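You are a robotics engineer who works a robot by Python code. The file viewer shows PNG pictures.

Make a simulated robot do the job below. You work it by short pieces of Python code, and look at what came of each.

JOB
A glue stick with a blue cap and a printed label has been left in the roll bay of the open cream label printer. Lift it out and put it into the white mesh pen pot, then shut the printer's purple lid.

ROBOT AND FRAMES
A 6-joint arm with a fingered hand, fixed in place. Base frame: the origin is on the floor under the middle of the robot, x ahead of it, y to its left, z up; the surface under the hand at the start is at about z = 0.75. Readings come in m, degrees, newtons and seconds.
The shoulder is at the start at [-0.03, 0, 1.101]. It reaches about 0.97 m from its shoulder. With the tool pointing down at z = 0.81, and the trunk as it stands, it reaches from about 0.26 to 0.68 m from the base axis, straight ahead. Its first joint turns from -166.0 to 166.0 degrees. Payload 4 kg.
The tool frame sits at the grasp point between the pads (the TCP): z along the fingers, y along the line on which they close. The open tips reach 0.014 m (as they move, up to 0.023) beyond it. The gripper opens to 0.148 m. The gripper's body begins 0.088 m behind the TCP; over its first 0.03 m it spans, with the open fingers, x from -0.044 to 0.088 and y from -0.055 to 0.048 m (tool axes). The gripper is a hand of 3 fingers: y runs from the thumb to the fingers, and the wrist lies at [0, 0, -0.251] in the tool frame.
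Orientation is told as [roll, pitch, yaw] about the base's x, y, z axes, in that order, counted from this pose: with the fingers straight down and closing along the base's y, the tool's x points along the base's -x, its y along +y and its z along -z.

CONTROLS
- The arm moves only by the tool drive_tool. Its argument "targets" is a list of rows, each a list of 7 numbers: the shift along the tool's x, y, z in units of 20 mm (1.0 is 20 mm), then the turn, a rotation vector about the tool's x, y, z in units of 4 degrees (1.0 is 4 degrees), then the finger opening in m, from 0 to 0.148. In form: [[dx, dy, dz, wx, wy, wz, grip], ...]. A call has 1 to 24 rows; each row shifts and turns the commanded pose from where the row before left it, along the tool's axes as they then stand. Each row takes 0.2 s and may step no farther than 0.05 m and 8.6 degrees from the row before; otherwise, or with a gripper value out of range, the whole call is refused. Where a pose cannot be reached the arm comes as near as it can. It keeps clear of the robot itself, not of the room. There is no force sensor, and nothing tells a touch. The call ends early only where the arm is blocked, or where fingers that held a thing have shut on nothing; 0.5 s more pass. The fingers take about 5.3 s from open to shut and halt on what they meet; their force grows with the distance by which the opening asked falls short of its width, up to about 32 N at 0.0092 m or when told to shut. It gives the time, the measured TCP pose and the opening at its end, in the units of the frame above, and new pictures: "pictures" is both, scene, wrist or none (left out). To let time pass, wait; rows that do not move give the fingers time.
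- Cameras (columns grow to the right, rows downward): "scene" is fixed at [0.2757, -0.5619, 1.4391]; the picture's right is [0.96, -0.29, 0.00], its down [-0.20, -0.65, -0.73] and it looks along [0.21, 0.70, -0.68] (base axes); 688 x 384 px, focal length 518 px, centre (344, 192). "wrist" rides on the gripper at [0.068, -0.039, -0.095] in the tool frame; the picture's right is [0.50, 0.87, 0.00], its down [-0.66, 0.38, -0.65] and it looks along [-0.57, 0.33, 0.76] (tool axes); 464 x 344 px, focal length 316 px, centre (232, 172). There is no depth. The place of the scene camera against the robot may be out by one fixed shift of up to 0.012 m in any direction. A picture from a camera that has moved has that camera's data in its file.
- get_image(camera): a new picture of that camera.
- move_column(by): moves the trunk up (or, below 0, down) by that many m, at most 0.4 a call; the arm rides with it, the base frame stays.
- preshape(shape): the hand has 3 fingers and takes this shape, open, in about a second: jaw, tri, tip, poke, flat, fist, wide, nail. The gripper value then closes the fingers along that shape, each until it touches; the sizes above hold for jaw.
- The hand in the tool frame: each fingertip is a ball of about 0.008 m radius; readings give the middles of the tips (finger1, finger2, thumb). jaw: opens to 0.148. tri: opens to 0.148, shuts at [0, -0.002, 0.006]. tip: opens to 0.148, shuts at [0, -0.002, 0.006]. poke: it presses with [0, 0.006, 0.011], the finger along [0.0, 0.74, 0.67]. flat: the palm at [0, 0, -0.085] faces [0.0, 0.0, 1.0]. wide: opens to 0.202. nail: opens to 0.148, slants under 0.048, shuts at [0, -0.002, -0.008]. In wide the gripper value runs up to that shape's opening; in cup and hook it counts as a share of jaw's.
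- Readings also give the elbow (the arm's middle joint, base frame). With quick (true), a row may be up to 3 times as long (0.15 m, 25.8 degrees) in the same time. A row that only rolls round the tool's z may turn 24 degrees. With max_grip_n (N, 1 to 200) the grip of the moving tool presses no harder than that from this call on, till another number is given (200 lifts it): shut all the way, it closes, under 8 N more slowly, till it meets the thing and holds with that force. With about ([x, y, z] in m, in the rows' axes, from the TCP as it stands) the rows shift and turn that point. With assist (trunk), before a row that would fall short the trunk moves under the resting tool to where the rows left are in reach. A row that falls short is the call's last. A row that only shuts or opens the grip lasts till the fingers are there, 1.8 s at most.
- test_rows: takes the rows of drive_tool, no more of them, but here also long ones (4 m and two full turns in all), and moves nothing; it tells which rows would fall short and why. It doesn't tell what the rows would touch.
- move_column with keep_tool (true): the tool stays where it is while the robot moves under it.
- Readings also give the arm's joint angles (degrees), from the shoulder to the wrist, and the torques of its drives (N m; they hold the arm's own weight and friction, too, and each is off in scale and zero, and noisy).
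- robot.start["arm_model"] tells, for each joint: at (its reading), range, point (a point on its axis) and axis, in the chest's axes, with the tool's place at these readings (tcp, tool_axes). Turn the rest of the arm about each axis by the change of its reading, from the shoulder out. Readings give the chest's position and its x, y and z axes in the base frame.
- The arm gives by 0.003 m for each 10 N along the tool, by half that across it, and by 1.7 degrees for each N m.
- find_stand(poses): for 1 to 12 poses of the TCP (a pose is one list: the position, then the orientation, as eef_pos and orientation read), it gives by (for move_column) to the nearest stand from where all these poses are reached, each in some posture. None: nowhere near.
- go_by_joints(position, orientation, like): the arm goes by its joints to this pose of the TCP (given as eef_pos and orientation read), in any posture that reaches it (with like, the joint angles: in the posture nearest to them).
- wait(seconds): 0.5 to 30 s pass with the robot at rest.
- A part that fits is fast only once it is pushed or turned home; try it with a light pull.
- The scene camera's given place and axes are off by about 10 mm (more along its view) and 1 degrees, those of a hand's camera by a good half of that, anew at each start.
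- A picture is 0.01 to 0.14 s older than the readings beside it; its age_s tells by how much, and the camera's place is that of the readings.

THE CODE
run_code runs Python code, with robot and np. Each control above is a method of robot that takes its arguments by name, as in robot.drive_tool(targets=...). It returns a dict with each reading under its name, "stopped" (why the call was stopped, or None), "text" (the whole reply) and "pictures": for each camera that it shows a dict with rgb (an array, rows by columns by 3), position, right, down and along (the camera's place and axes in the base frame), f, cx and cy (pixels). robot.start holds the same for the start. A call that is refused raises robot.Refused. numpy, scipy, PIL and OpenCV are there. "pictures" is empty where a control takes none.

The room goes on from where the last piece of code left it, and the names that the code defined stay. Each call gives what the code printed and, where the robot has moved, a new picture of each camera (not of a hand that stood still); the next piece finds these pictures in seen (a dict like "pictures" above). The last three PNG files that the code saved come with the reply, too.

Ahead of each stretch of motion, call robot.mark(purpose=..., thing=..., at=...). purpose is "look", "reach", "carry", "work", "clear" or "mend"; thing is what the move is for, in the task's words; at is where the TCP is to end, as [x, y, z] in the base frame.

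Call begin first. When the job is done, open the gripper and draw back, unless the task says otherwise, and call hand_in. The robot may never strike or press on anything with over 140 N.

Request:
begin()

```text
The code runs in /workdir/runs/start0.
time: 0.0
eef_pos: [0.4348, 0.12, 1.0851]
orientation: [0.1, 0.1, 0.0]
grip_width: 0.148
shape: jaw
fingertips: [[0.0708, 0.0407, 0.0062], [-0.0712, 0.0416, 0.006], [0.0002, -0.082, 0.0052]]
joint angles: [-15.9, 9.3, 0.0, 97.1, -2.6, 65.1, -73.2]
joint torques: [-0.34, -13.62, 0.84, -7.84, 0.12, 0.15, 0.0]
elbow: [0.1173, 0.0241, 1.445]
trunk travel left (down, up): [-0.253, 0.064]
chest position: [-0.0602, 0.0007, 1.1067]
chest axes: [[0.9883, -0.0002, -0.1523], [0.0002, 1.0, 0.0], [0.1523, 0.0, 0.9883]]
at 0 s; pictures: scene, wrist
```

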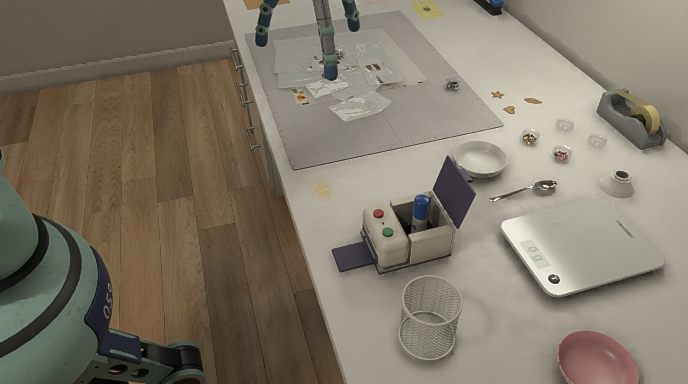

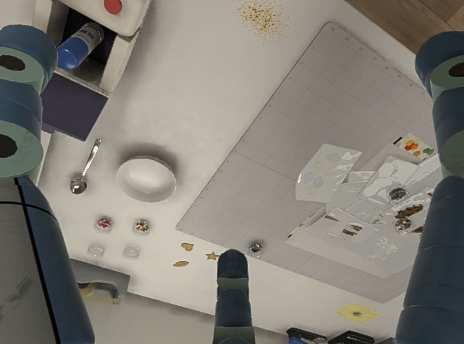

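```python
from PIL import Image
import numpy as np
S=robot.start
print(S.keys())
for k,v in S.items():
    if k not in('pictures',): print(k,v)
for c,p in S['pictures'].items():
    print(c,{k:v for k,v in p.items() if k!='rgb'})
def crop(p,box,s,name):
    im=Image.fromarray(np.asarray(p['rgb']).astype(np.uint8)).crop(box)
    im=im.resize((im.width*s,im.height*s),Image.LANCZOS); im.save(name)
crop(S['pictures']['scene'],(320,140,500,370),5,'a.png')
crop(S['pictures']['wrist'],(0,0,200,170),5,'b.png')
```

```text
dict_keys(['stopped', 'text', 'time', 'eef_pos', 'orientation', 'grip_width', 'shape', 'fingertips', 'joint angles', 'joint torques', 'elbow', 'trunk travel left (down, up)', 'chest position', 'chest axes', 'pictures', 'arm_model'])
stopped None
text time: 0.0
eef_pos: [0.4348, 0.12, 1.0851]
orientation: [0.1, 0.1, 0.0]
grip_width: 0.148
shape: jaw
fingertips: [[0.0708, 0.0407, 0.0062], [-0.0712, 0.0416, 0.006], [0.0002, -0.082, 0.0052]]
joint angles: [-15.9, 9.3, 0.0, 97.1, -2.6, 65.1, -73.2]
joint torques: [-0.34, -13.62, 0.84, -7.84, 0.12, 0.15, 0.0]
elbow: [0.1173, 0.0241, 1.445]
trunk travel left (down, up): [-0.253, 0.064]
chest position: [-0.0602, 0.0007, 1.1067]
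chest axes: [[0.9883, -0.0002, -0.1523], [0.0002, 1.0, 0.0], [0.1523, 0.0, 0.9883]]
time 0.0
eef_pos [0.4348, 0.12, 1.0851]
orientation [0.1, 0.1, 0.0]
grip_width 0.148
shape jaw
fingertips [[0.0708, 0.0407, 0.0062], [-0.0712, 0.0416, 0.006], [0.0002, -0.082, 0.0052]]
joint angles [-15.9, 9.3, 0.0, 97.1, -2.6, 65.1, -73.2]
joint torques [-0.34, -13.62, 0.84, -7.84, 0.12, 0.15, 0.0]
elbow [0.1173, 0.0241, 1.445]
trunk travel left (down, up) [-0.253, 0.064]
chest position [-0.0602, 0.0007, 1.1067]
chest axes [[0.9883, -0.0002, -0.1523], [0.0002, 1.0, 0.0], [0.1523, 0.0, 0.9883]]
arm_model {'at': [-15.89, 9.32, 0.0, 97.13, -2.64, 65.13, -73.16], 'range': [[-164.0, 164.0], [-84.0, 118.0], [0.0, 0.0], [2.0, 147.0], [-164.0, 164.0], [-115.0, 115.0], [-172.0, 172.0]], 'point': [[0.03, 0.0, -0.1675], [0.03, 0.0, 0.0], [0.0475, 0.005, 0.1108], [0.1244, 0.0269, 0.3633], [0.2368, 0.0589, 0.3684], [0.4536, 0.1206, 0.3019], [0.4642, 0.1206, 0.2327]], 'axis': [[0.0, 0.0, -1.0], [-0.2738, 0.9618, 0.0], [0.0, 0.0, 0.0], [-0.2738, 0.9618, 0.0], [0.9224, 0.2626, -0.2833], [-0.286, 0.9572, -0.0441], [0.1525, 0.0, -0.9883]], 'slides': [False, False, False, False, False, False, False], 'tcp': [0.4918, 0.1206, 0.0541], 'tool_axes': [[-0.9883, 0.0003, -0.1525], [0.0003, 1.0, 0.0001], [0.1525, 0.0, -0.9883]]}
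scene {'position': array([ 0.2757, -0.5619,  1.4391]), 'right': array([ 0.9572, -0.2893,  0.    ]), 'down': array([-0.197 , -0.652 , -0.7322]), 'along': array([ 0.2118,  0.7009, -0.6811]), 'f': 518.1, 'cx': 344.0, 'cy': 192.0, 'age_s': 0.078}
wrist {'position': array([0.367 , 0.0806, 1.1792]), 'right': array([-5.013e-01,  8.653e-01, -1.000e-04]), 'down': array([0.654 , 0.3789, 0.6547]), 'along': array([ 0.5665,  0.3281, -0.7559]), 'f': 316.1, 'cx': 232.0, 'cy': 172.0, 'age_s': 0.065}
at 0 s; pictures: a.png, b.png
```

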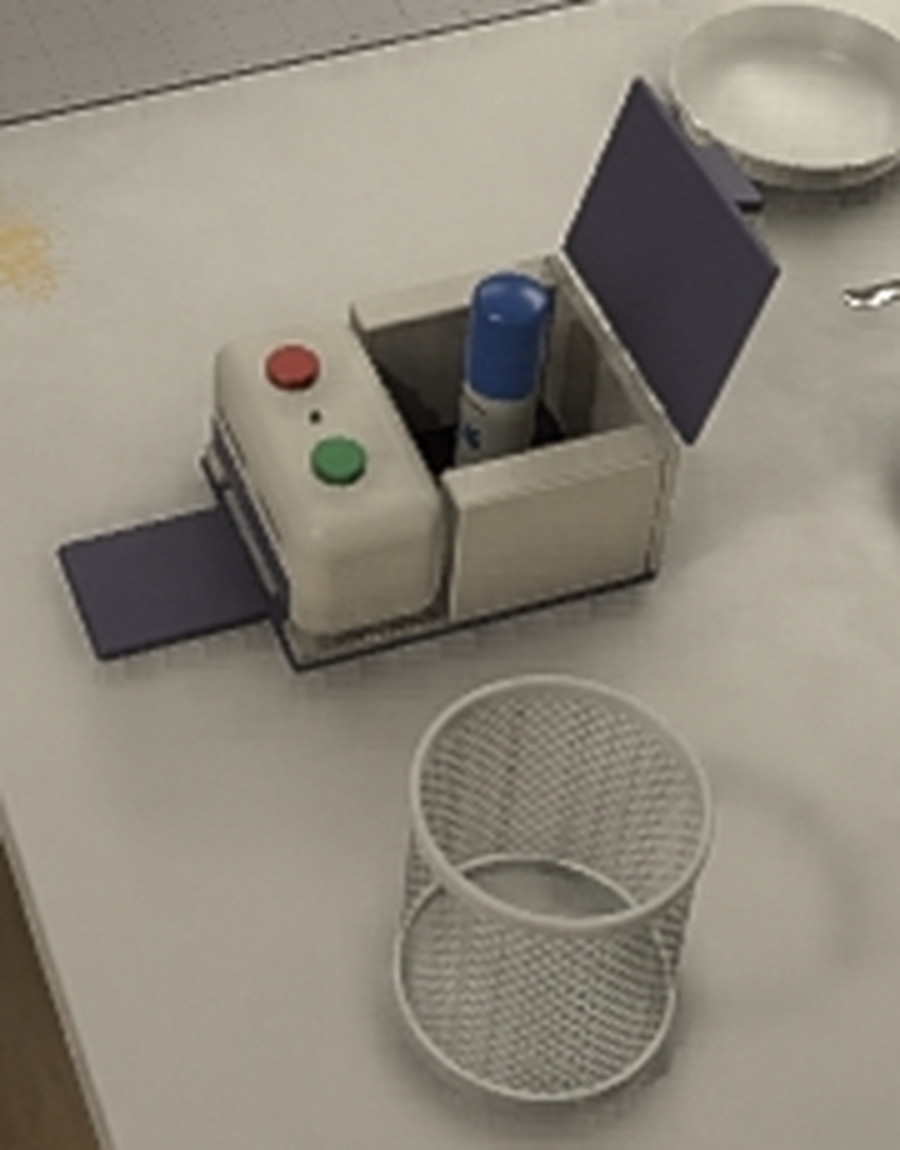

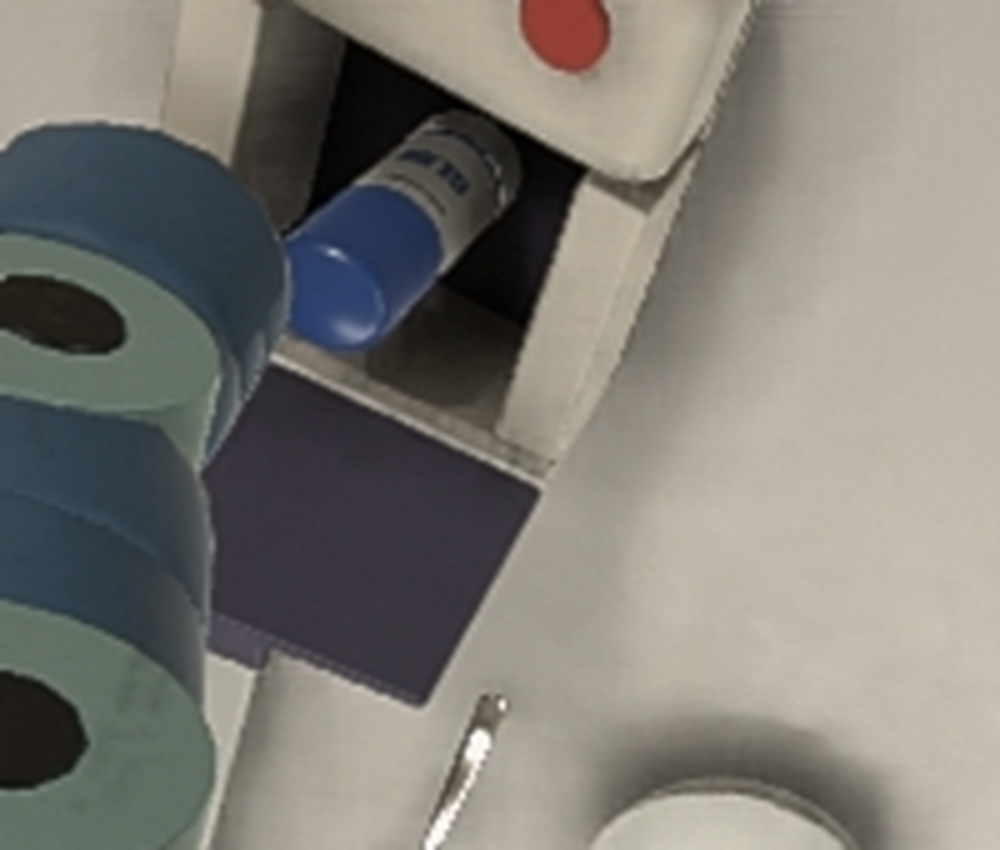

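```python
from scipy.spatial.transform import Rotation as Rot
def ray(p,u,v):
    d=np.array(p['along'])+np.array(p['right'])*(u-p['cx'])/p['f']+np.array(p['down'])*(v-p['cy'])/p['f']
    return np.array(p['position']),d/np.linalg.norm(d)
def tri(*obs):
    A=np.zeros((3,3));b=np.zeros(3);R=[]
    for p,u,v in obs:
        o,d=ray(p,u,v);M=np.eye(3)-np.outer(d,d);A+=M;b+=M@o;R.append((o,M))
    x=np.linalg.solve(A,b)
    return x.round(4),[round(float(np.linalg.norm(M@(x-o))),4) for o,M in R]
def onz(p,u,v,z):
    o,d=ray(p,u,v);return (o+d*(z-o[2])/d[2]).round(4)
def proj(p,x):
    d=np.array(x)-p['position'];z=d@p['along']
    return np.array([p['cx']+p['f']*(d@p['right'])/z,p['cy']+p['f']*(d@p['down'])/z]).T
sc0=S['pictures']['scene'];w0=S['pictures']['wrist']
a=lambda X,Y:(sc0,320+X/5,140+Y/5)
b=lambda X,Y:(w0,X/5,Y/5)
for n,A,B in [('red',(293,366),(565,22)),('cap',(510,297),(333,297)),('lidtop+y',(638,78),(422,708)),('lidhinge+y',(563,250),(541,490)),('wall',(352,305),(648,212))]:
    print(n,tri(a(*A),b(*B)))
for n,A,B in [('matcorner',(503,125),(176,228)),('matcorner2',(293,170),(329,20)),('star',(498,94),(212,256)),('heart',(509,110),(187,246)),('leaf',(533,101),(181,264)),('glitter',(322,189),(260,16)),('spoon',(489,200),(99,139))]:
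    print(n,tri((sc0,*A),(w0,*B)),onz(sc0,*A,.75),onz(w0,*B,.75))
for n,A in [('base fr',(297,670)),('base br',(655,577)),('pot bottom',(535,978)),('tray',(100,658)),('tray2',(58,552))]:
    print(n,onz(*a(*A),.75))
for z in (.83,.84,.85,.86): print(onz(*a(560,800),z))
crop(sc0,(230,0,400,100),6,'a.png')
crop(sc0,(440,60,640,220),5,'b.png')
crop(w0,(60,120,280,290),5,'c.png')
```

```text
red (array([0.5073, 0.0142, 0.8121]), [0.0041, 0.0041])
cap (array([ 0.5739, -0.0075,  0.8448]), [0.0047, 0.0047])
lidtop+y (array([0.6376, 0.0405, 0.8852]), [0.0043, 0.0043])
lidhinge+y (array([0.6189, 0.0405, 0.8115]), [0.0044, 0.0044])
wall (array([0.5392, 0.0414, 0.8066]), [0.0042, 0.0042])
matcorner (array([0.8879, 0.2442, 0.7546]), [0.006, 0.006]) [0.8997 0.2565 0.75  ] [0.8843 0.2429 0.75  ]
matcorner2 (array([0.4086, 0.2475, 0.7442]), [0.0017, 0.0017]) [0.4092 0.2407 0.75  ] [0.4064 0.2455 0.75  ]
star (array([0.9377, 0.3571, 0.757 ]), [0.0066, 0.0066]) [0.9533 0.3757 0.75  ] [0.9364 0.3565 0.75  ]
heart (array([0.9288, 0.2894, 0.7578]), [0.0055, 0.0055]) [0.9436 0.3061 0.75  ] [0.9303 0.2897 0.75  ]
leaf (array([1.0043, 0.3084, 0.7558]), [0.0058, 0.0058]) [1.0185 0.3235 0.75  ] [1.003  0.3074 0.75  ]
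glitter (array([0.4485, 0.1669, 0.7508]), [0.0023, 0.0023]) [0.4511 0.168  0.75  ] [0.4463 0.1672 0.75  ]
spoon (array([0.7438, 0.0416, 0.7495]), [0.0055, 0.0055]) [0.7501 0.0451 0.75  ] [0.7363 0.0413 0.75  ]
base fr [ 0.4884 -0.0622  0.75  ]
base br [ 0.6203 -0.06    0.75  ]
pot bottom [ 0.5178 -0.1925  0.75  ]
tray [ 0.4269 -0.0383  0.75  ]
tray2 [0.4261 0.0105 0.75  ]
[ 0.5192 -0.185   0.83  ]
[ 0.5152 -0.1912  0.84  ]
[ 0.5112 -0.1974  0.85  ]
[ 0.5072 -0.2036  0.86  ]
at 0 s; pictures: a.png, b.png, c.png
```

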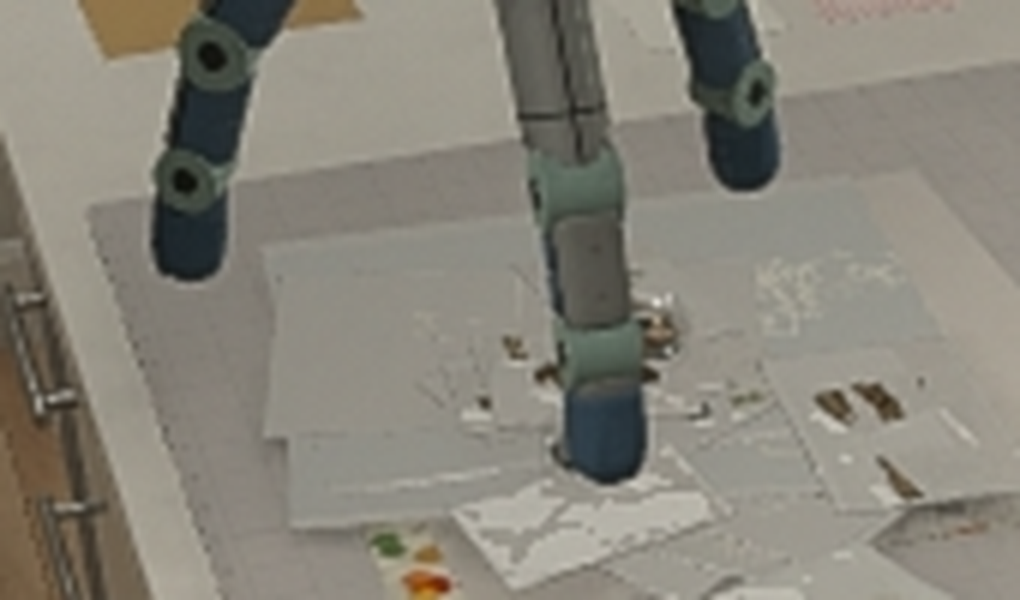

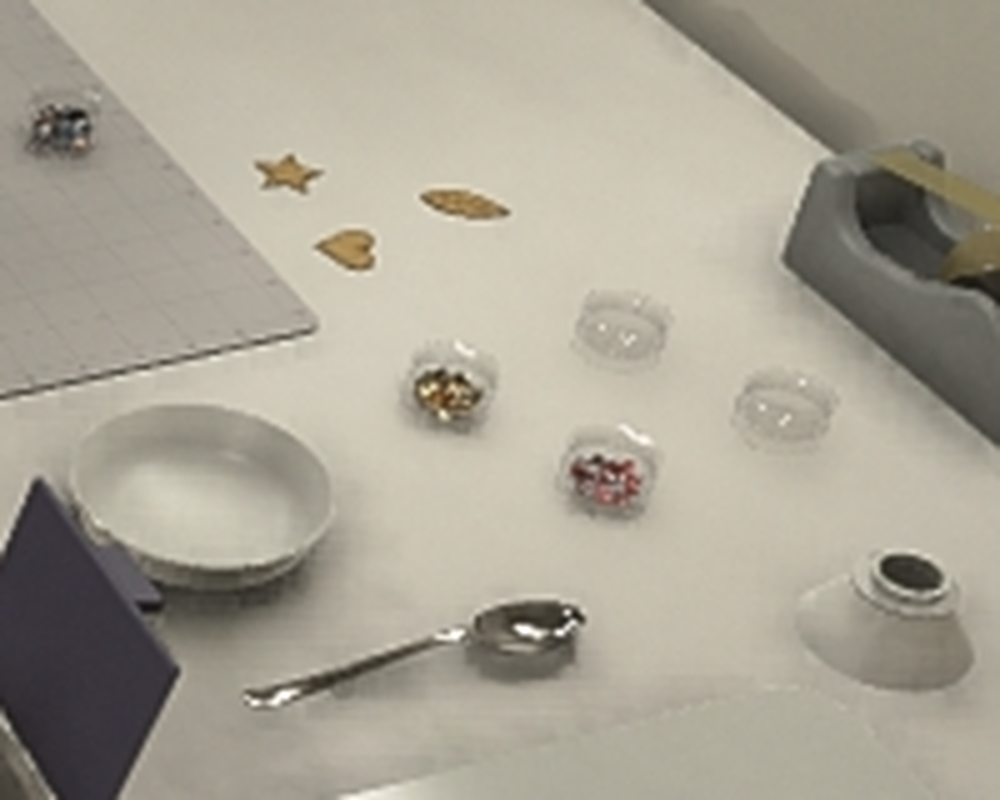

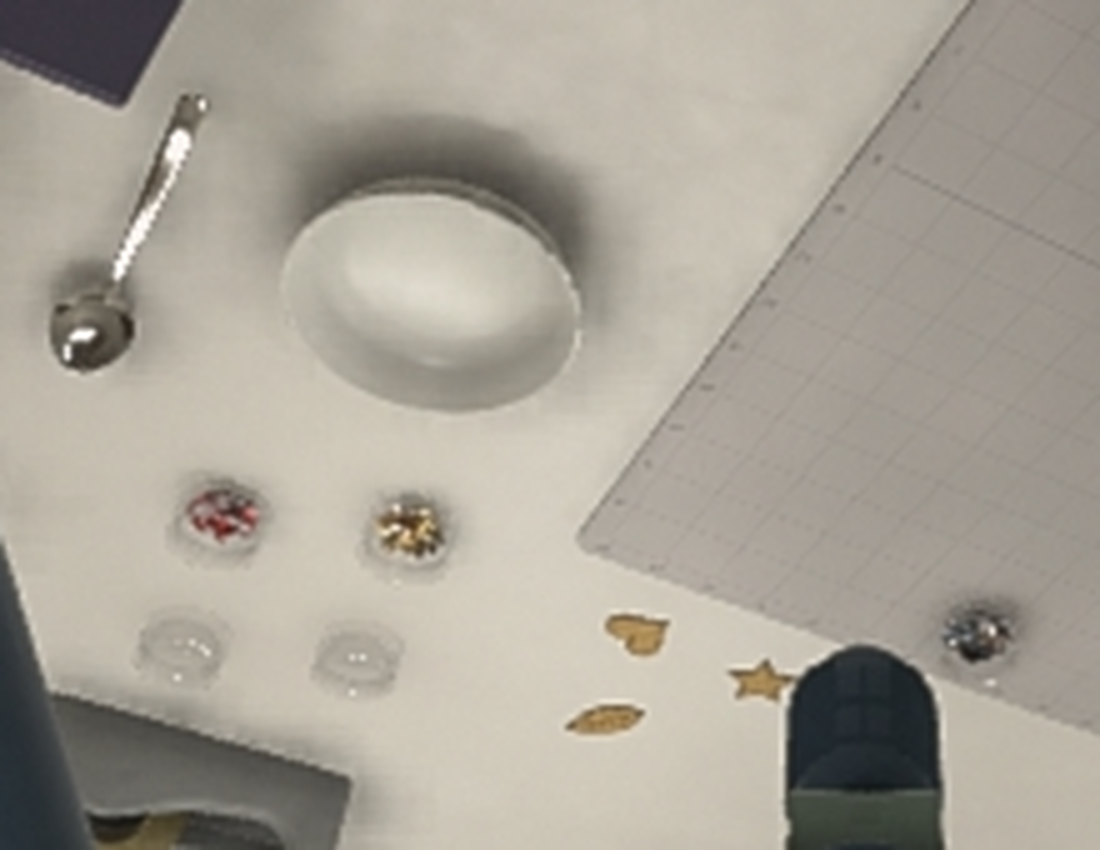

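```python
from scipy.optimize import least_squares
R0=np.diag([-1.,1,-1])
def Rof(o): return Rot.from_euler('xyz',o,degrees=True).as_matrix()@R0
def pose(r): return np.array(r['eef_pos']),Rof(r['orientation'])
views={'s0':(sc0,None),'w0':(w0,pose(S))}
def corr(name,x):
    p,ps=views[name];q=dict(p)
    if ps is None: dt=x[0:3];dR=Rot.from_rotvec(x[3:6]).as_matrix()
    else: dt=ps[1]@x[6:9];dR=Rot.from_rotvec(ps[1]@x[9:12]).as_matrix()
    q['position']=p['position']+dt
    for k in('right','down','along'):q[k]=dR@p[k]
    return q
A_=lambda X,Y:('s0',320+X/5,140+Y/5)
B_=lambda X,Y:('w0',X/5,Y/5)
C_=lambda X,Y:('s0',440+X/5,60+Y/5)
D_=lambda X,Y:('w0',60+X/5,120+Y/5)
feats={'red':[A_(293,366),B_(565,22)],'cap':[A_(510,297),B_(333,297)],'lidtop+y':[A_(638,78),B_(422,708)],'lidh+y':[A_(563,250),B_(541,490)],'wall+y':[A_(352,305),B_(648,212)],
'T_mat1':[C_(320,326),D_(578,545)],'T_mat2':[('s0',293,170),('w0',329,20)],'T_star':[C_(288,173),D_(762,682)],'T_heart':[C_(350,248),D_(640,632)],'T_leaf':[C_(464,204),D_(605,719)],'spoon':[C_(255,698),D_(192,105)]}
P,R=pose(S);ft=np.array(S['fingertips'])@R.T+P
known=[('s0',230+188/6,247/6,ft[0]),('s0',230+743/6,158/6,ft[1]),('s0',230+607/6,443/6,ft[2]),('w0',232.6,264.6,ft[1])]
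def ba():
    names=list(feats)
    X0=np.concatenate([np.zeros(12),[.751]]+[tri(*[(views[v][0],u,w) for v,u,w in feats[n]])[0] for n in names])
    def res(x):
        c={v:corr(v,x) for v in views}
        r=[x[0:3]/.009,x[3:6]/.012,x[6:9]/.004,x[9:12]/.007,[(x[12]-.751)/.005]]
        for i,n in enumerate(names):
            X=x[13+3*i:16+3*i]
            for v,u,w in feats[n]: r.append((proj(c[v],X)-[u,w])/(.6 if v[0]=='s' else 1.0))
            if n.startswith('T_'): r.append([(X[2]-x[12])/.001])
        for v,u,w,X in known: r.append((proj(c[v],X)-[u,w])/(.8 if v[0]=='s' else 2.5))
        return np.concatenate(r)
    s=least_squares(res,X0,loss='soft_l1',f_scale=2,x_scale=.01)
    print('cost',s.cost,'params',s.x[:13].round(4))
    c={v:corr(v,s.x) for v in views};pts={}
    for i,n in enumerate(names):
        X=s.x[13+3*i:16+3*i];pts[n]=X
        print(n,X.round(4),[(proj(c[v],X)-[u,w]).round(1).tolist() for v,u,w in feats[n]])
    for v,u,w,X in known: print(v,(proj(c[v],X)-[u,w]).round(1),(proj(views[v][0],X)-[u,w]).round(1))
    return s.x,c,pts
cx,cams,pts=ba()
s=cams['s0']
for n,A in [('base fr',(297,670)),('base br',(655,577)),('pot bottom',(535,978))]: print(n,onz(s,*A_(*A)[1:],.752))
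for z in (.83,.84,.85,.86): print(onz(s,*A_(560,800)[1:],z),np.linalg.norm(onz(s,*A_(410,790)[1:],z)-onz(s,*A_(712,810)[1:],z)))
def rows_between(P,R,wps):
    rows=[]
    for p,r,g in wps:
        d=R.T@(np.array(p)-P)/.02; w=np.degrees(Rot.from_matrix(R.T@r).as_rotvec())/4
        rows.append([*map(float,d),*map(float,w),float(g)]);P,R=np.array(p),r
    return rows
t=robot.test_rows(targets=rows_between(P,R,[([.574,-.007,.92],Rof([0,0,30]),.06),([.574,-.007,.83],Rof([0,0,30]),.06),([.574,-.007,.96],Rof([0,0,30]),.06),([.515,-.19,.96],Rof([0,0,30]),.06),([.515,-.19,.84],Rof([0,0,30]),.06),([.67,0,.94],Rof([0,0,30]),.06),([.67,0,.88],Rof([0,0,30]),.06)]))
print(t['text'])
```

```text
cost 3.3958499163879337 params [-3.700e-03  1.050e-02 -3.200e-03  4.000e-04  1.210e-02 -1.030e-02
 -3.000e-04 -8.000e-04 -3.100e-03  2.000e-04  1.500e-03 -6.600e-03
  7.501e-01]
red [0.5026 0.0148 0.8162] [[-0.0, 0.0], [-0.0, 0.0]]
cap [ 0.5688 -0.0066  0.848 ] [[-0.1, 0.1], [-0.1, 0.2]]
lidtop+y [0.6324 0.0411 0.8871] [[0.1, -0.1], [0.0, -0.2]]
lidh+y [0.6135 0.0411 0.8141] [[0.0, -0.0], [0.0, -0.1]]
wall+y [0.5344 0.0418 0.8101] [[-0.1, 0.0], [-0.1, 0.1]]
T_mat1 [0.8884 0.247  0.7502] [[0.0, 0.0], [0.1, -0.1]]
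T_mat2 [0.4049 0.2457 0.75  ] [[0.1, -0.3], [-0.1, -0.3]]
T_star [0.9378 0.3623 0.7502] [[0.0, 0.0], [0.0, -0.0]]
T_heart [0.9325 0.2967 0.7501] [[-0.0, 0.1], [-0.0, 0.3]]
T_leaf [1.0027 0.3119 0.7502] [[0.1, 0.1], [0.3, -0.0]]
spoon [0.7423 0.0429 0.7504] [[0.0, -0.0], [0.0, -0.1]]
s0 [ 0.2 -0.1] [-1.1 -0.4]
s0 [-0.6  0.4] [-2.6  1.7]
s0 [ 0.1 -0.2] [-3.1  0. ]
w0 [-0.4  1.2] [0.2 5.2]
base fr [ 0.4792 -0.059   0.752 ]
base br [ 0.6088 -0.0593  0.752 ]
pot bottom [ 0.5067 -0.1885  0.752 ]
[ 0.5096 -0.1804  0.83  ] 0.08362356127312442
[ 0.5057 -0.1866  0.84  ] 0.08223113765478375
[ 0.5018 -0.1927  0.85  ] 0.08083872834229888
[ 0.4978 -0.1988  0.86  ] 0.07953873270300446
every row is in reach
fingertips at the last pose, as now bent (base frame): [[0.588, 0.0, 0.874], [0.711, 0.071, 0.874], [0.711, -0.071, 0.874]]
at 0 s; pictures: scene, wrist
```

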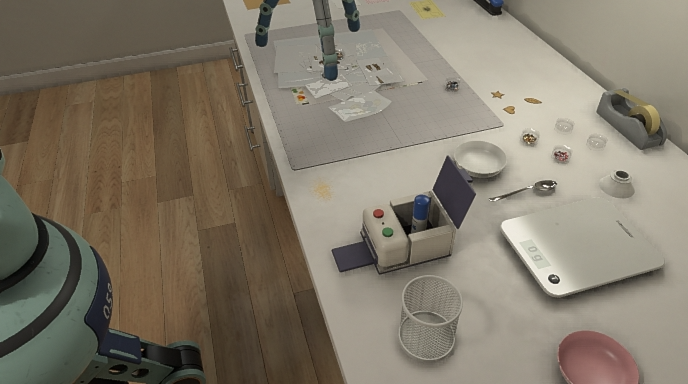

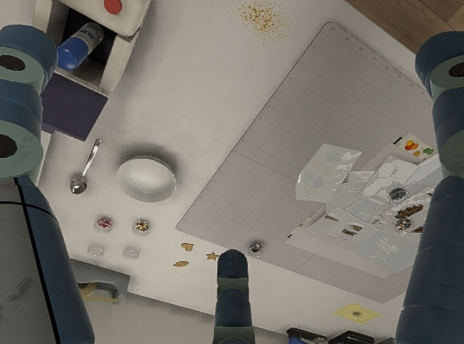

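```python
from scipy.interpolate import CubicSpline
cmd={'P':np.array(S['eef_pos']),'R':Rof(S['orientation']),'g':.148}
def send(wps,**kw):
    rows=rows_between(cmd['P'],cmd['R'],wps)
    r=robot.drive_tool(targets=rows,**kw)
    cmd.update(P=np.array(wps[-1][0]),R=wps[-1][1],g=wps[-1][2])
    print(r['text']);print('stopped',r['stopped'],'cmd',cmd['P'])
    return r
ease=lambda t:t*t*(3-2*t)
def path(P1,R1=None,g=None,n=10,ctrl=()):
    P0,Ra,g0=cmd['P'],cmd['R'],cmd['g']
    R1=Ra if R1 is None else R1; g=g0 if g is None else g
    w=Rot.from_matrix(Ra.T@R1).as_rotvec();out=[]
    for i in range(1,n+1):
        s=ease(i/n);c=[P0]+[np.array(k,float) for k in ctrl]+[np.array(P1,float)]
        while len(c)>1:c=[(1-s)*c[j]+s*c[j+1] for j in range(len(c)-1)]
        out.append((c[0],Ra@Rot.from_rotvec(w*s).as_matrix(),g0+(g-g0)*min(1,i/max(1,n-1))))
    return out
tgt=[.568,-.007,.925]
robot.mark(purpose='reach',thing='glue stick',at=tgt)
r1=send(path(tgt,Rof([0,0,30]),.062,16,ctrl=[[.56,0,1.02]]),pictures='both')
crop(r1['pictures']['wrist'],(0,0,464,344),3,'a.png')
crop(r1['pictures']['scene'],(320,60,520,290),5,'b.png')
```

```text
time: 3.7
eef_pos: [0.569, -0.0066, 0.9249]
orientation: [-0.4, -0.2, 29.9]
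grip_width: 0.0612
shape: jaw
fingertips: [[0.0324, 0.0191, 0.0061], [-0.0331, 0.0189, 0.0058], [-0.0007, -0.0376, 0.0066]]
joint angles: [0.5, 36.1, 0.0, 79.8, -0.2, 55.0, -120.3]
joint torques: [0.6, -21.24, 0.68, -7.11, 0.14, 0.06, 0.06]
elbow: [0.2583, -0.0017, 1.3392]
joints allow a turn about the tool's z of: [290.0, -50.0]
trunk travel left (down, up): [-0.253, 0.064]
chest position: [-0.0601, 0.0007, 1.1067]
chest axes: [[0.9883, 0.0, -0.1523], [0.0, 1.0, 0.0], [0.1523, 0.0, 0.9883]]
stopped None cmd [ 0.568 -0.007  0.925]
at 4 s; pictures: scene, wrist, a.png, b.png
```

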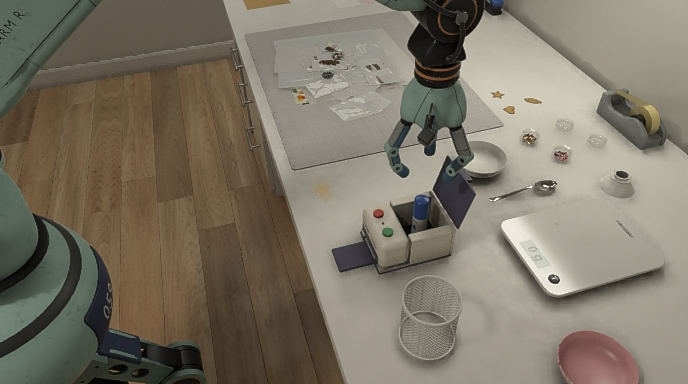

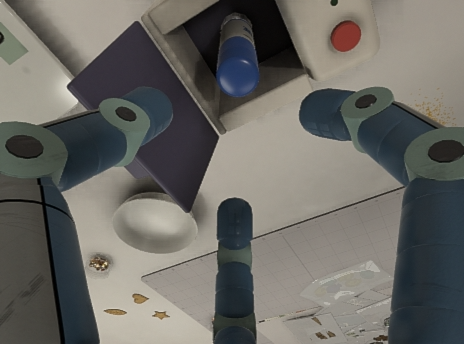

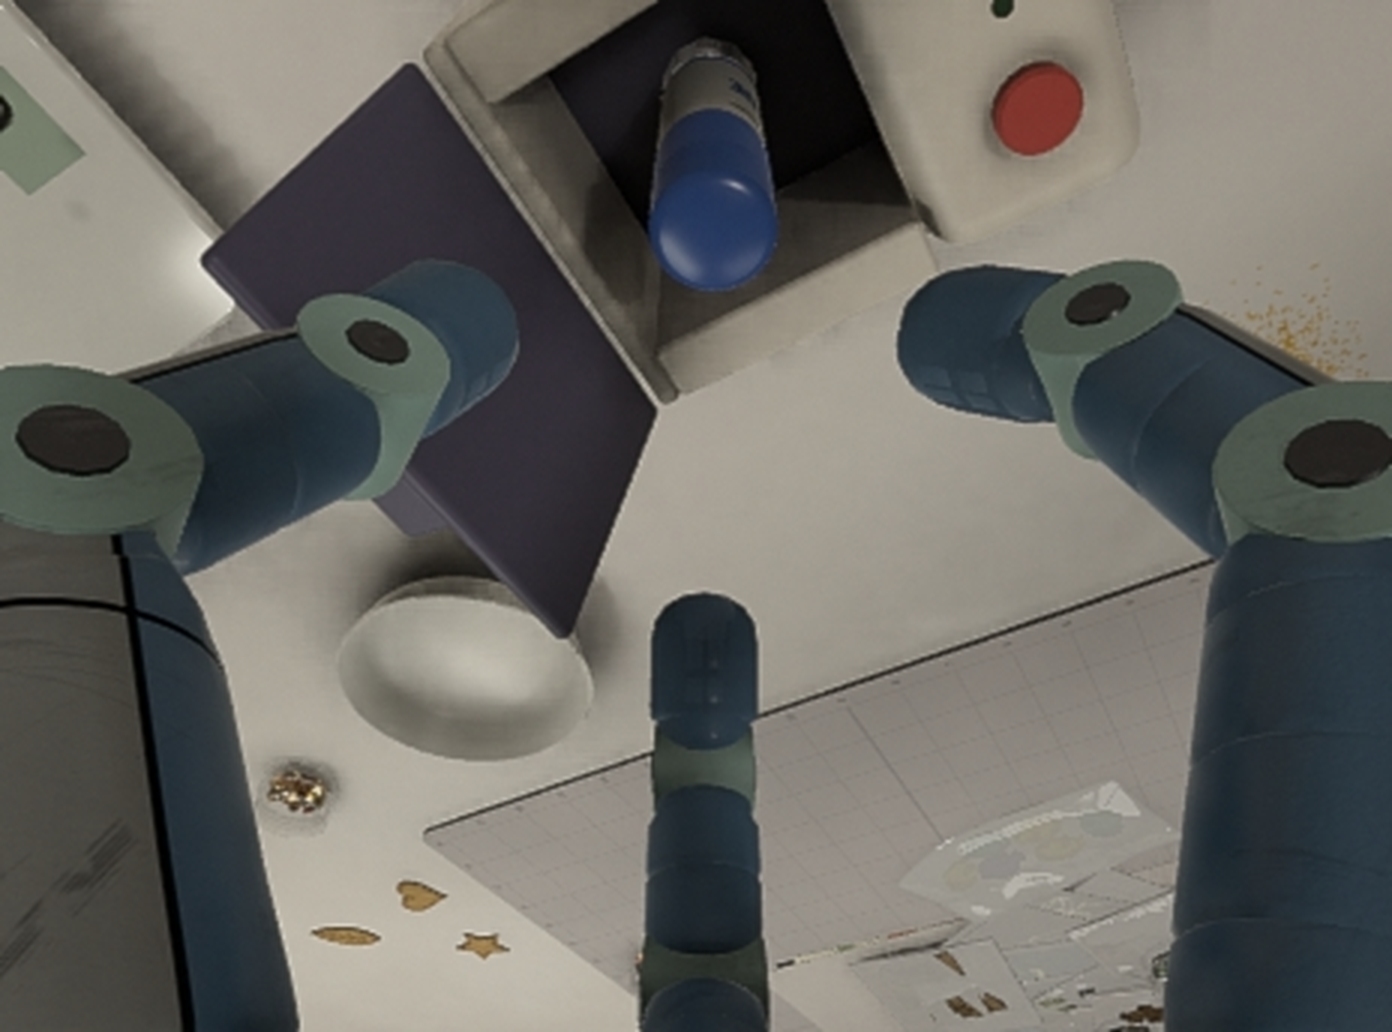

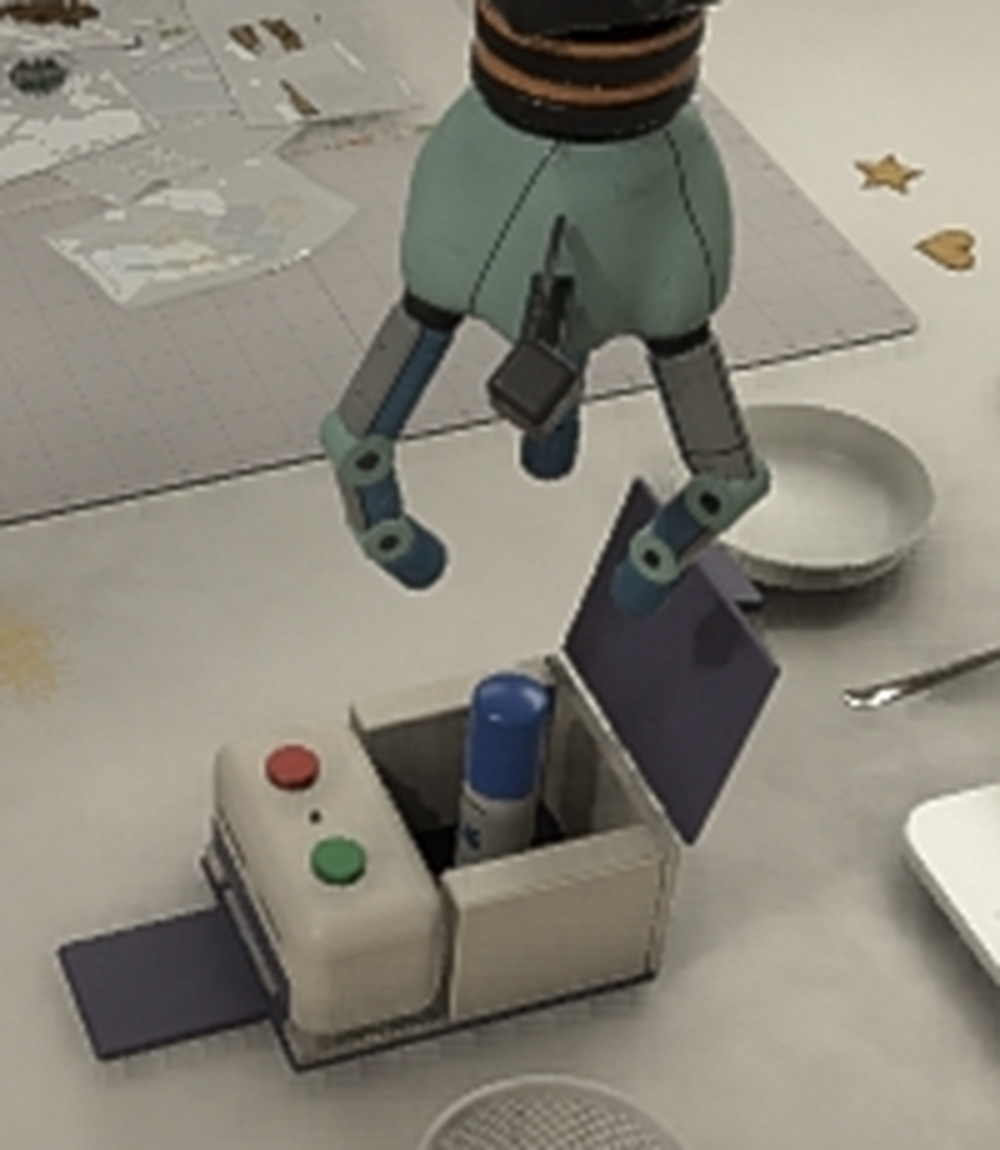

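```python
views['w1']=(r1['pictures']['wrist'],pose(r1))
E_=lambda X,Y:('w1',X/3,Y/3)
F_=lambda X,Y:('s0',320+X/5,60+Y/5)
feats['red'].append(E_(1039,110));feats['cap'].append(E_(714,233));feats['lidtop+y'].append(E_(570,636));feats['lidh+y'].append(E_(658,410));feats['wall+y'].append(E_(940,276))
feats['T_mat1'].append(E_(420,832));feats['T_star'].append(E_(483,944));feats['T_heart'].append(E_(419,896));feats['T_leaf'].append(E_(346,936))
feats['lidtop-y']=[A_(778,268),E_(201,262)];feats['lidh-y']=[A_(690,445),E_(414,62)]
feats['tab']=[A_(700,143),E_(410,535)]
feats.pop('tab')
P,R=pose(r1);ft=np.array(r1['fingertips'])@R.T+P
known+= [(*F_(418,560),ft[0]),(*F_(549,451),ft[1]),(*F_(640,588),ft[2]),(*E_(705,646),ft[1])]
cx,cams,pts=ba()
s=cams['s0'];w=cams['w1']
print('thumb knuckle',tri((s,*F_(710,501)[1:]),(w,*E_(73,438)[1:])))
print('f1 knuckle',tri((s,*F_(367,461)[1:]),(w,*E_(1342,452)[1:])))
print('thumb dip',tri((s,*F_(652,558)[1:]),(w,*E_(377,341)[1:])))
print('f1 dip',tri((s,*F_(388,543)[1:]),(w,*E_(1098,303)[1:])))
print('cap dia',np.linalg.norm(onz(w,650/3,225/3,.845)-onz(w,778/3,225/3,.845)))
print('base',onz(w,710/3,80/3,.756))
for z in (.83,.84,.85): print(onz(s,*A_(560,800)[1:],z))
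print(onz(s,*A_(535,978)[1:],.752))
crop(sc0,(420,145,490,240),12,'a.png')
crop(r1['pictures']['wrist'],(50,0,250,230),5,'b.png')
```

```text
cost 13.716045759235417 params [ 2.500e-03  1.160e-02 -5.200e-03  2.600e-03  1.880e-02 -5.400e-03
  4.000e-04 -5.300e-03 -6.600e-03 -9.000e-04  7.900e-03 -1.090e-02
  7.537e-01]
red [0.4997 0.0119 0.8209] [[0.2, 0.0], [0.2, 0.7], [0.3, -0.4]]
cap [ 0.5653 -0.0097  0.852 ] [[0.2, 0.3], [-0.2, 0.1], [0.4, 0.2]]
lidtop+y [0.6273 0.0381 0.8904] [[-0.3, 0.1], [0.3, -1.1], [-0.6, 0.6]]
lidh+y [0.6083 0.0383 0.8188] [[-0.1, -0.1], [0.2, -0.4], [-0.4, 0.0]]
wall+y [0.5306 0.0393 0.8158] [[-0.2, -0.5], [0.4, 0.8], [-0.2, -1.2]]
T_mat1 [0.879  0.2431 0.7536] [[0.1, 0.2], [0.1, -0.6], [0.1, 0.8]]
T_mat2 [0.4012 0.2422 0.7538] [[-0.1, 0.1], [0.0, 0.2]]
T_star [0.9273 0.358  0.7536] [[-0.0, -0.0], [0.1, -0.4], [-0.3, 0.3]]
T_heart [0.9225 0.2929 0.7537] [[-0.1, 0.0], [0.1, -0.1], [-0.2, 0.1]]
T_leaf [0.9915 0.308  0.7538] [[0.1, -0.1], [0.3, -0.3], [-0.1, -0.1]]
spoon [0.7355 0.0406 0.7551] [[0.1, -0.1], [0.1, -0.3]]
lidtop-y [ 0.6275 -0.0595  0.8915] [[-0.1, 0.1], [-0.1, 0.1]]
lidh-y [ 0.6082 -0.0588  0.8184] [[-0.6, 0.2], [-0.5, 0.2]]
s0 [0.2 0. ] [-1.1 -0.4]
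s0 [-0.2  0.1] [-2.6  1.7]
s0 [-0.1 -0.2] [-3.1  0. ]
w0 [3.8 0.3] [0.2 5.2]
s0 [ 0.8 -0.6] [-5.1 -0.5]
s0 [0.4 0.8] [-5.5  1.8]
s0 [ 0.1 -0.4] [-6.6  0.3]
w1 [-0.6 -0. ] [-5.9  4.1]
thumb knuckle (array([ 0.5898, -0.0651,  0.9708]), [0.0007, 0.0007])
f1 knuckle (array([ 0.5085, -0.0141,  0.9666]), [0.0008, 0.0008])
thumb dip (array([ 0.5829, -0.0515,  0.9414]), [0.0001, 0.0001])
f1 dip (array([ 0.5169, -0.0143,  0.9341]), [0.0007, 0.0007])
cap dia 0.02539015557258355
base [ 0.5648 -0.0105  0.756 ]
[ 0.5089 -0.1785  0.83  ]
[ 0.5051 -0.1846  0.84  ]
[ 0.5012 -0.1908  0.85  ]
[ 0.5057 -0.1861  0.752 ]
at 4 s; pictures: a.png, b.png
```

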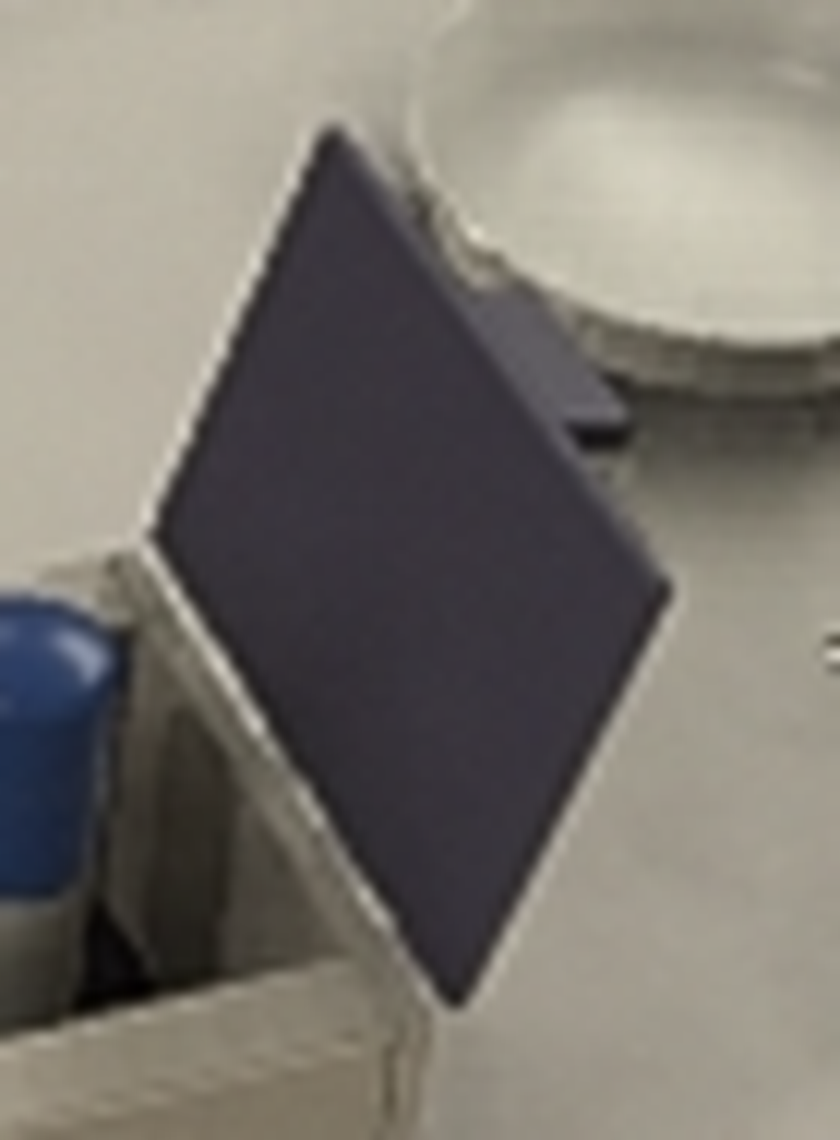

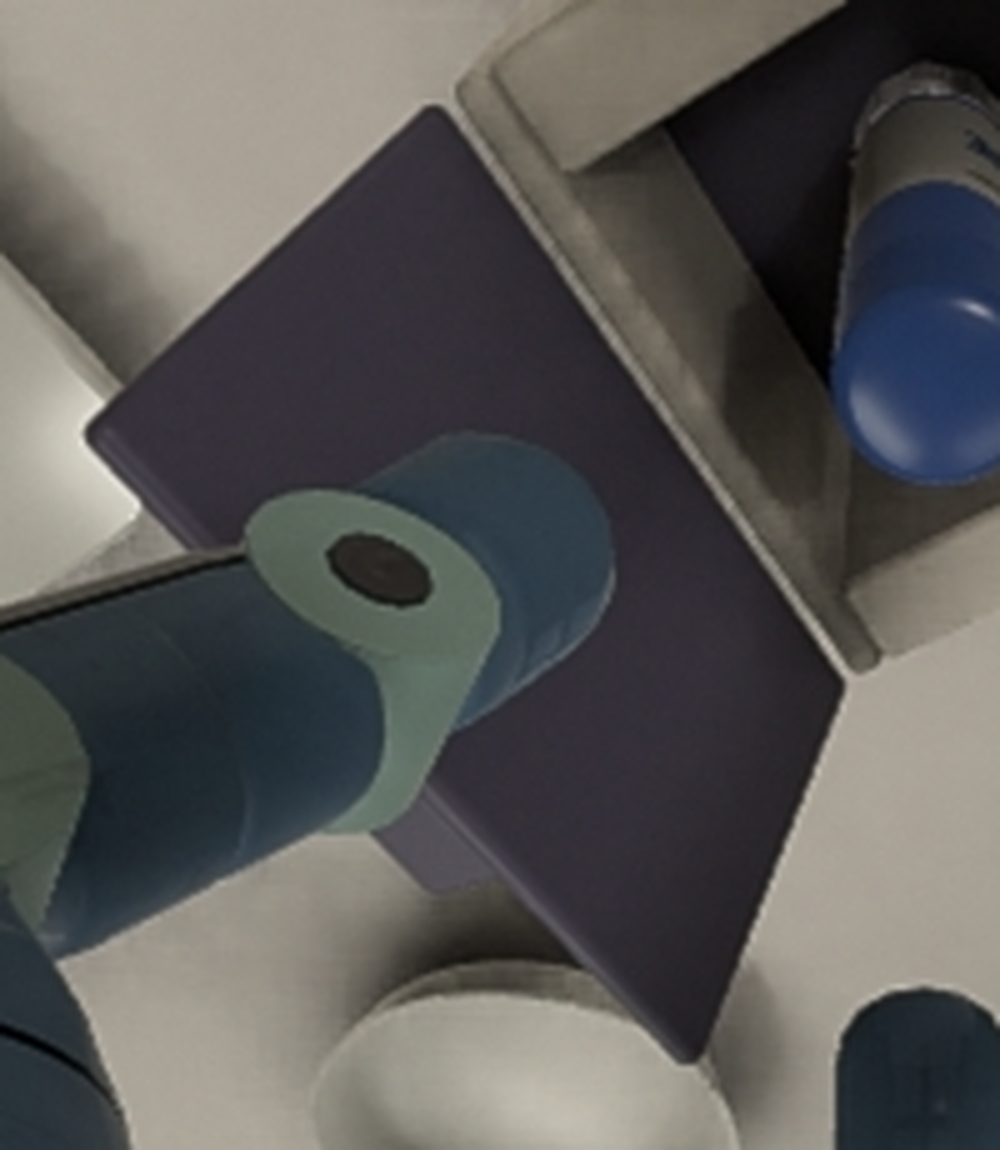

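```python
tgt=[.5652,-.0095,.840]
robot.mark(purpose='reach',thing='glue stick',at=tgt)
r2=send(path(tgt,None,.046,9,ctrl=[[.5652,-.0095,.89]]),pictures='both')
crop(r2['pictures']['wrist'],(0,0,464,344),3,'a.png')
crop(r2['pictures']['scene'],(340,120,500,290),6,'b.png')
```

```text
time: 5.8
eef_pos: [0.5647, -0.0104, 0.8396]
orientation: [-0.3, 0.0, 29.9]
grip_width: 0.0459
shape: jaw
fingertips: [[0.0278, 0.0163, 0.006], [-0.0258, 0.0153, 0.0058], [-0.0008, -0.0306, 0.0055]]
joint angles: [0.8, 43.2, 0.0, 81.9, -0.2, 45.9, -120.6]
joint torques: [0.08, -21.96, 0.84, -6.75, 0.14, 0.04, 0.03]
elbow: [0.2883, -0.0057, 1.3002]
joints allow a turn about the tool's z of: [290.0, -50.0]
trunk travel left (down, up): [-0.253, 0.064]
chest position: [-0.0601, 0.0007, 1.1067]
chest axes: [[0.9883, 0.0, -0.1523], [0.0, 1.0, 0.0], [0.1523, 0.0, 0.9883]]
stopped None cmd [ 0.5652 -0.0095  0.84  ]
at 6 s; pictures: scene, wrist, a.png, b.png
```

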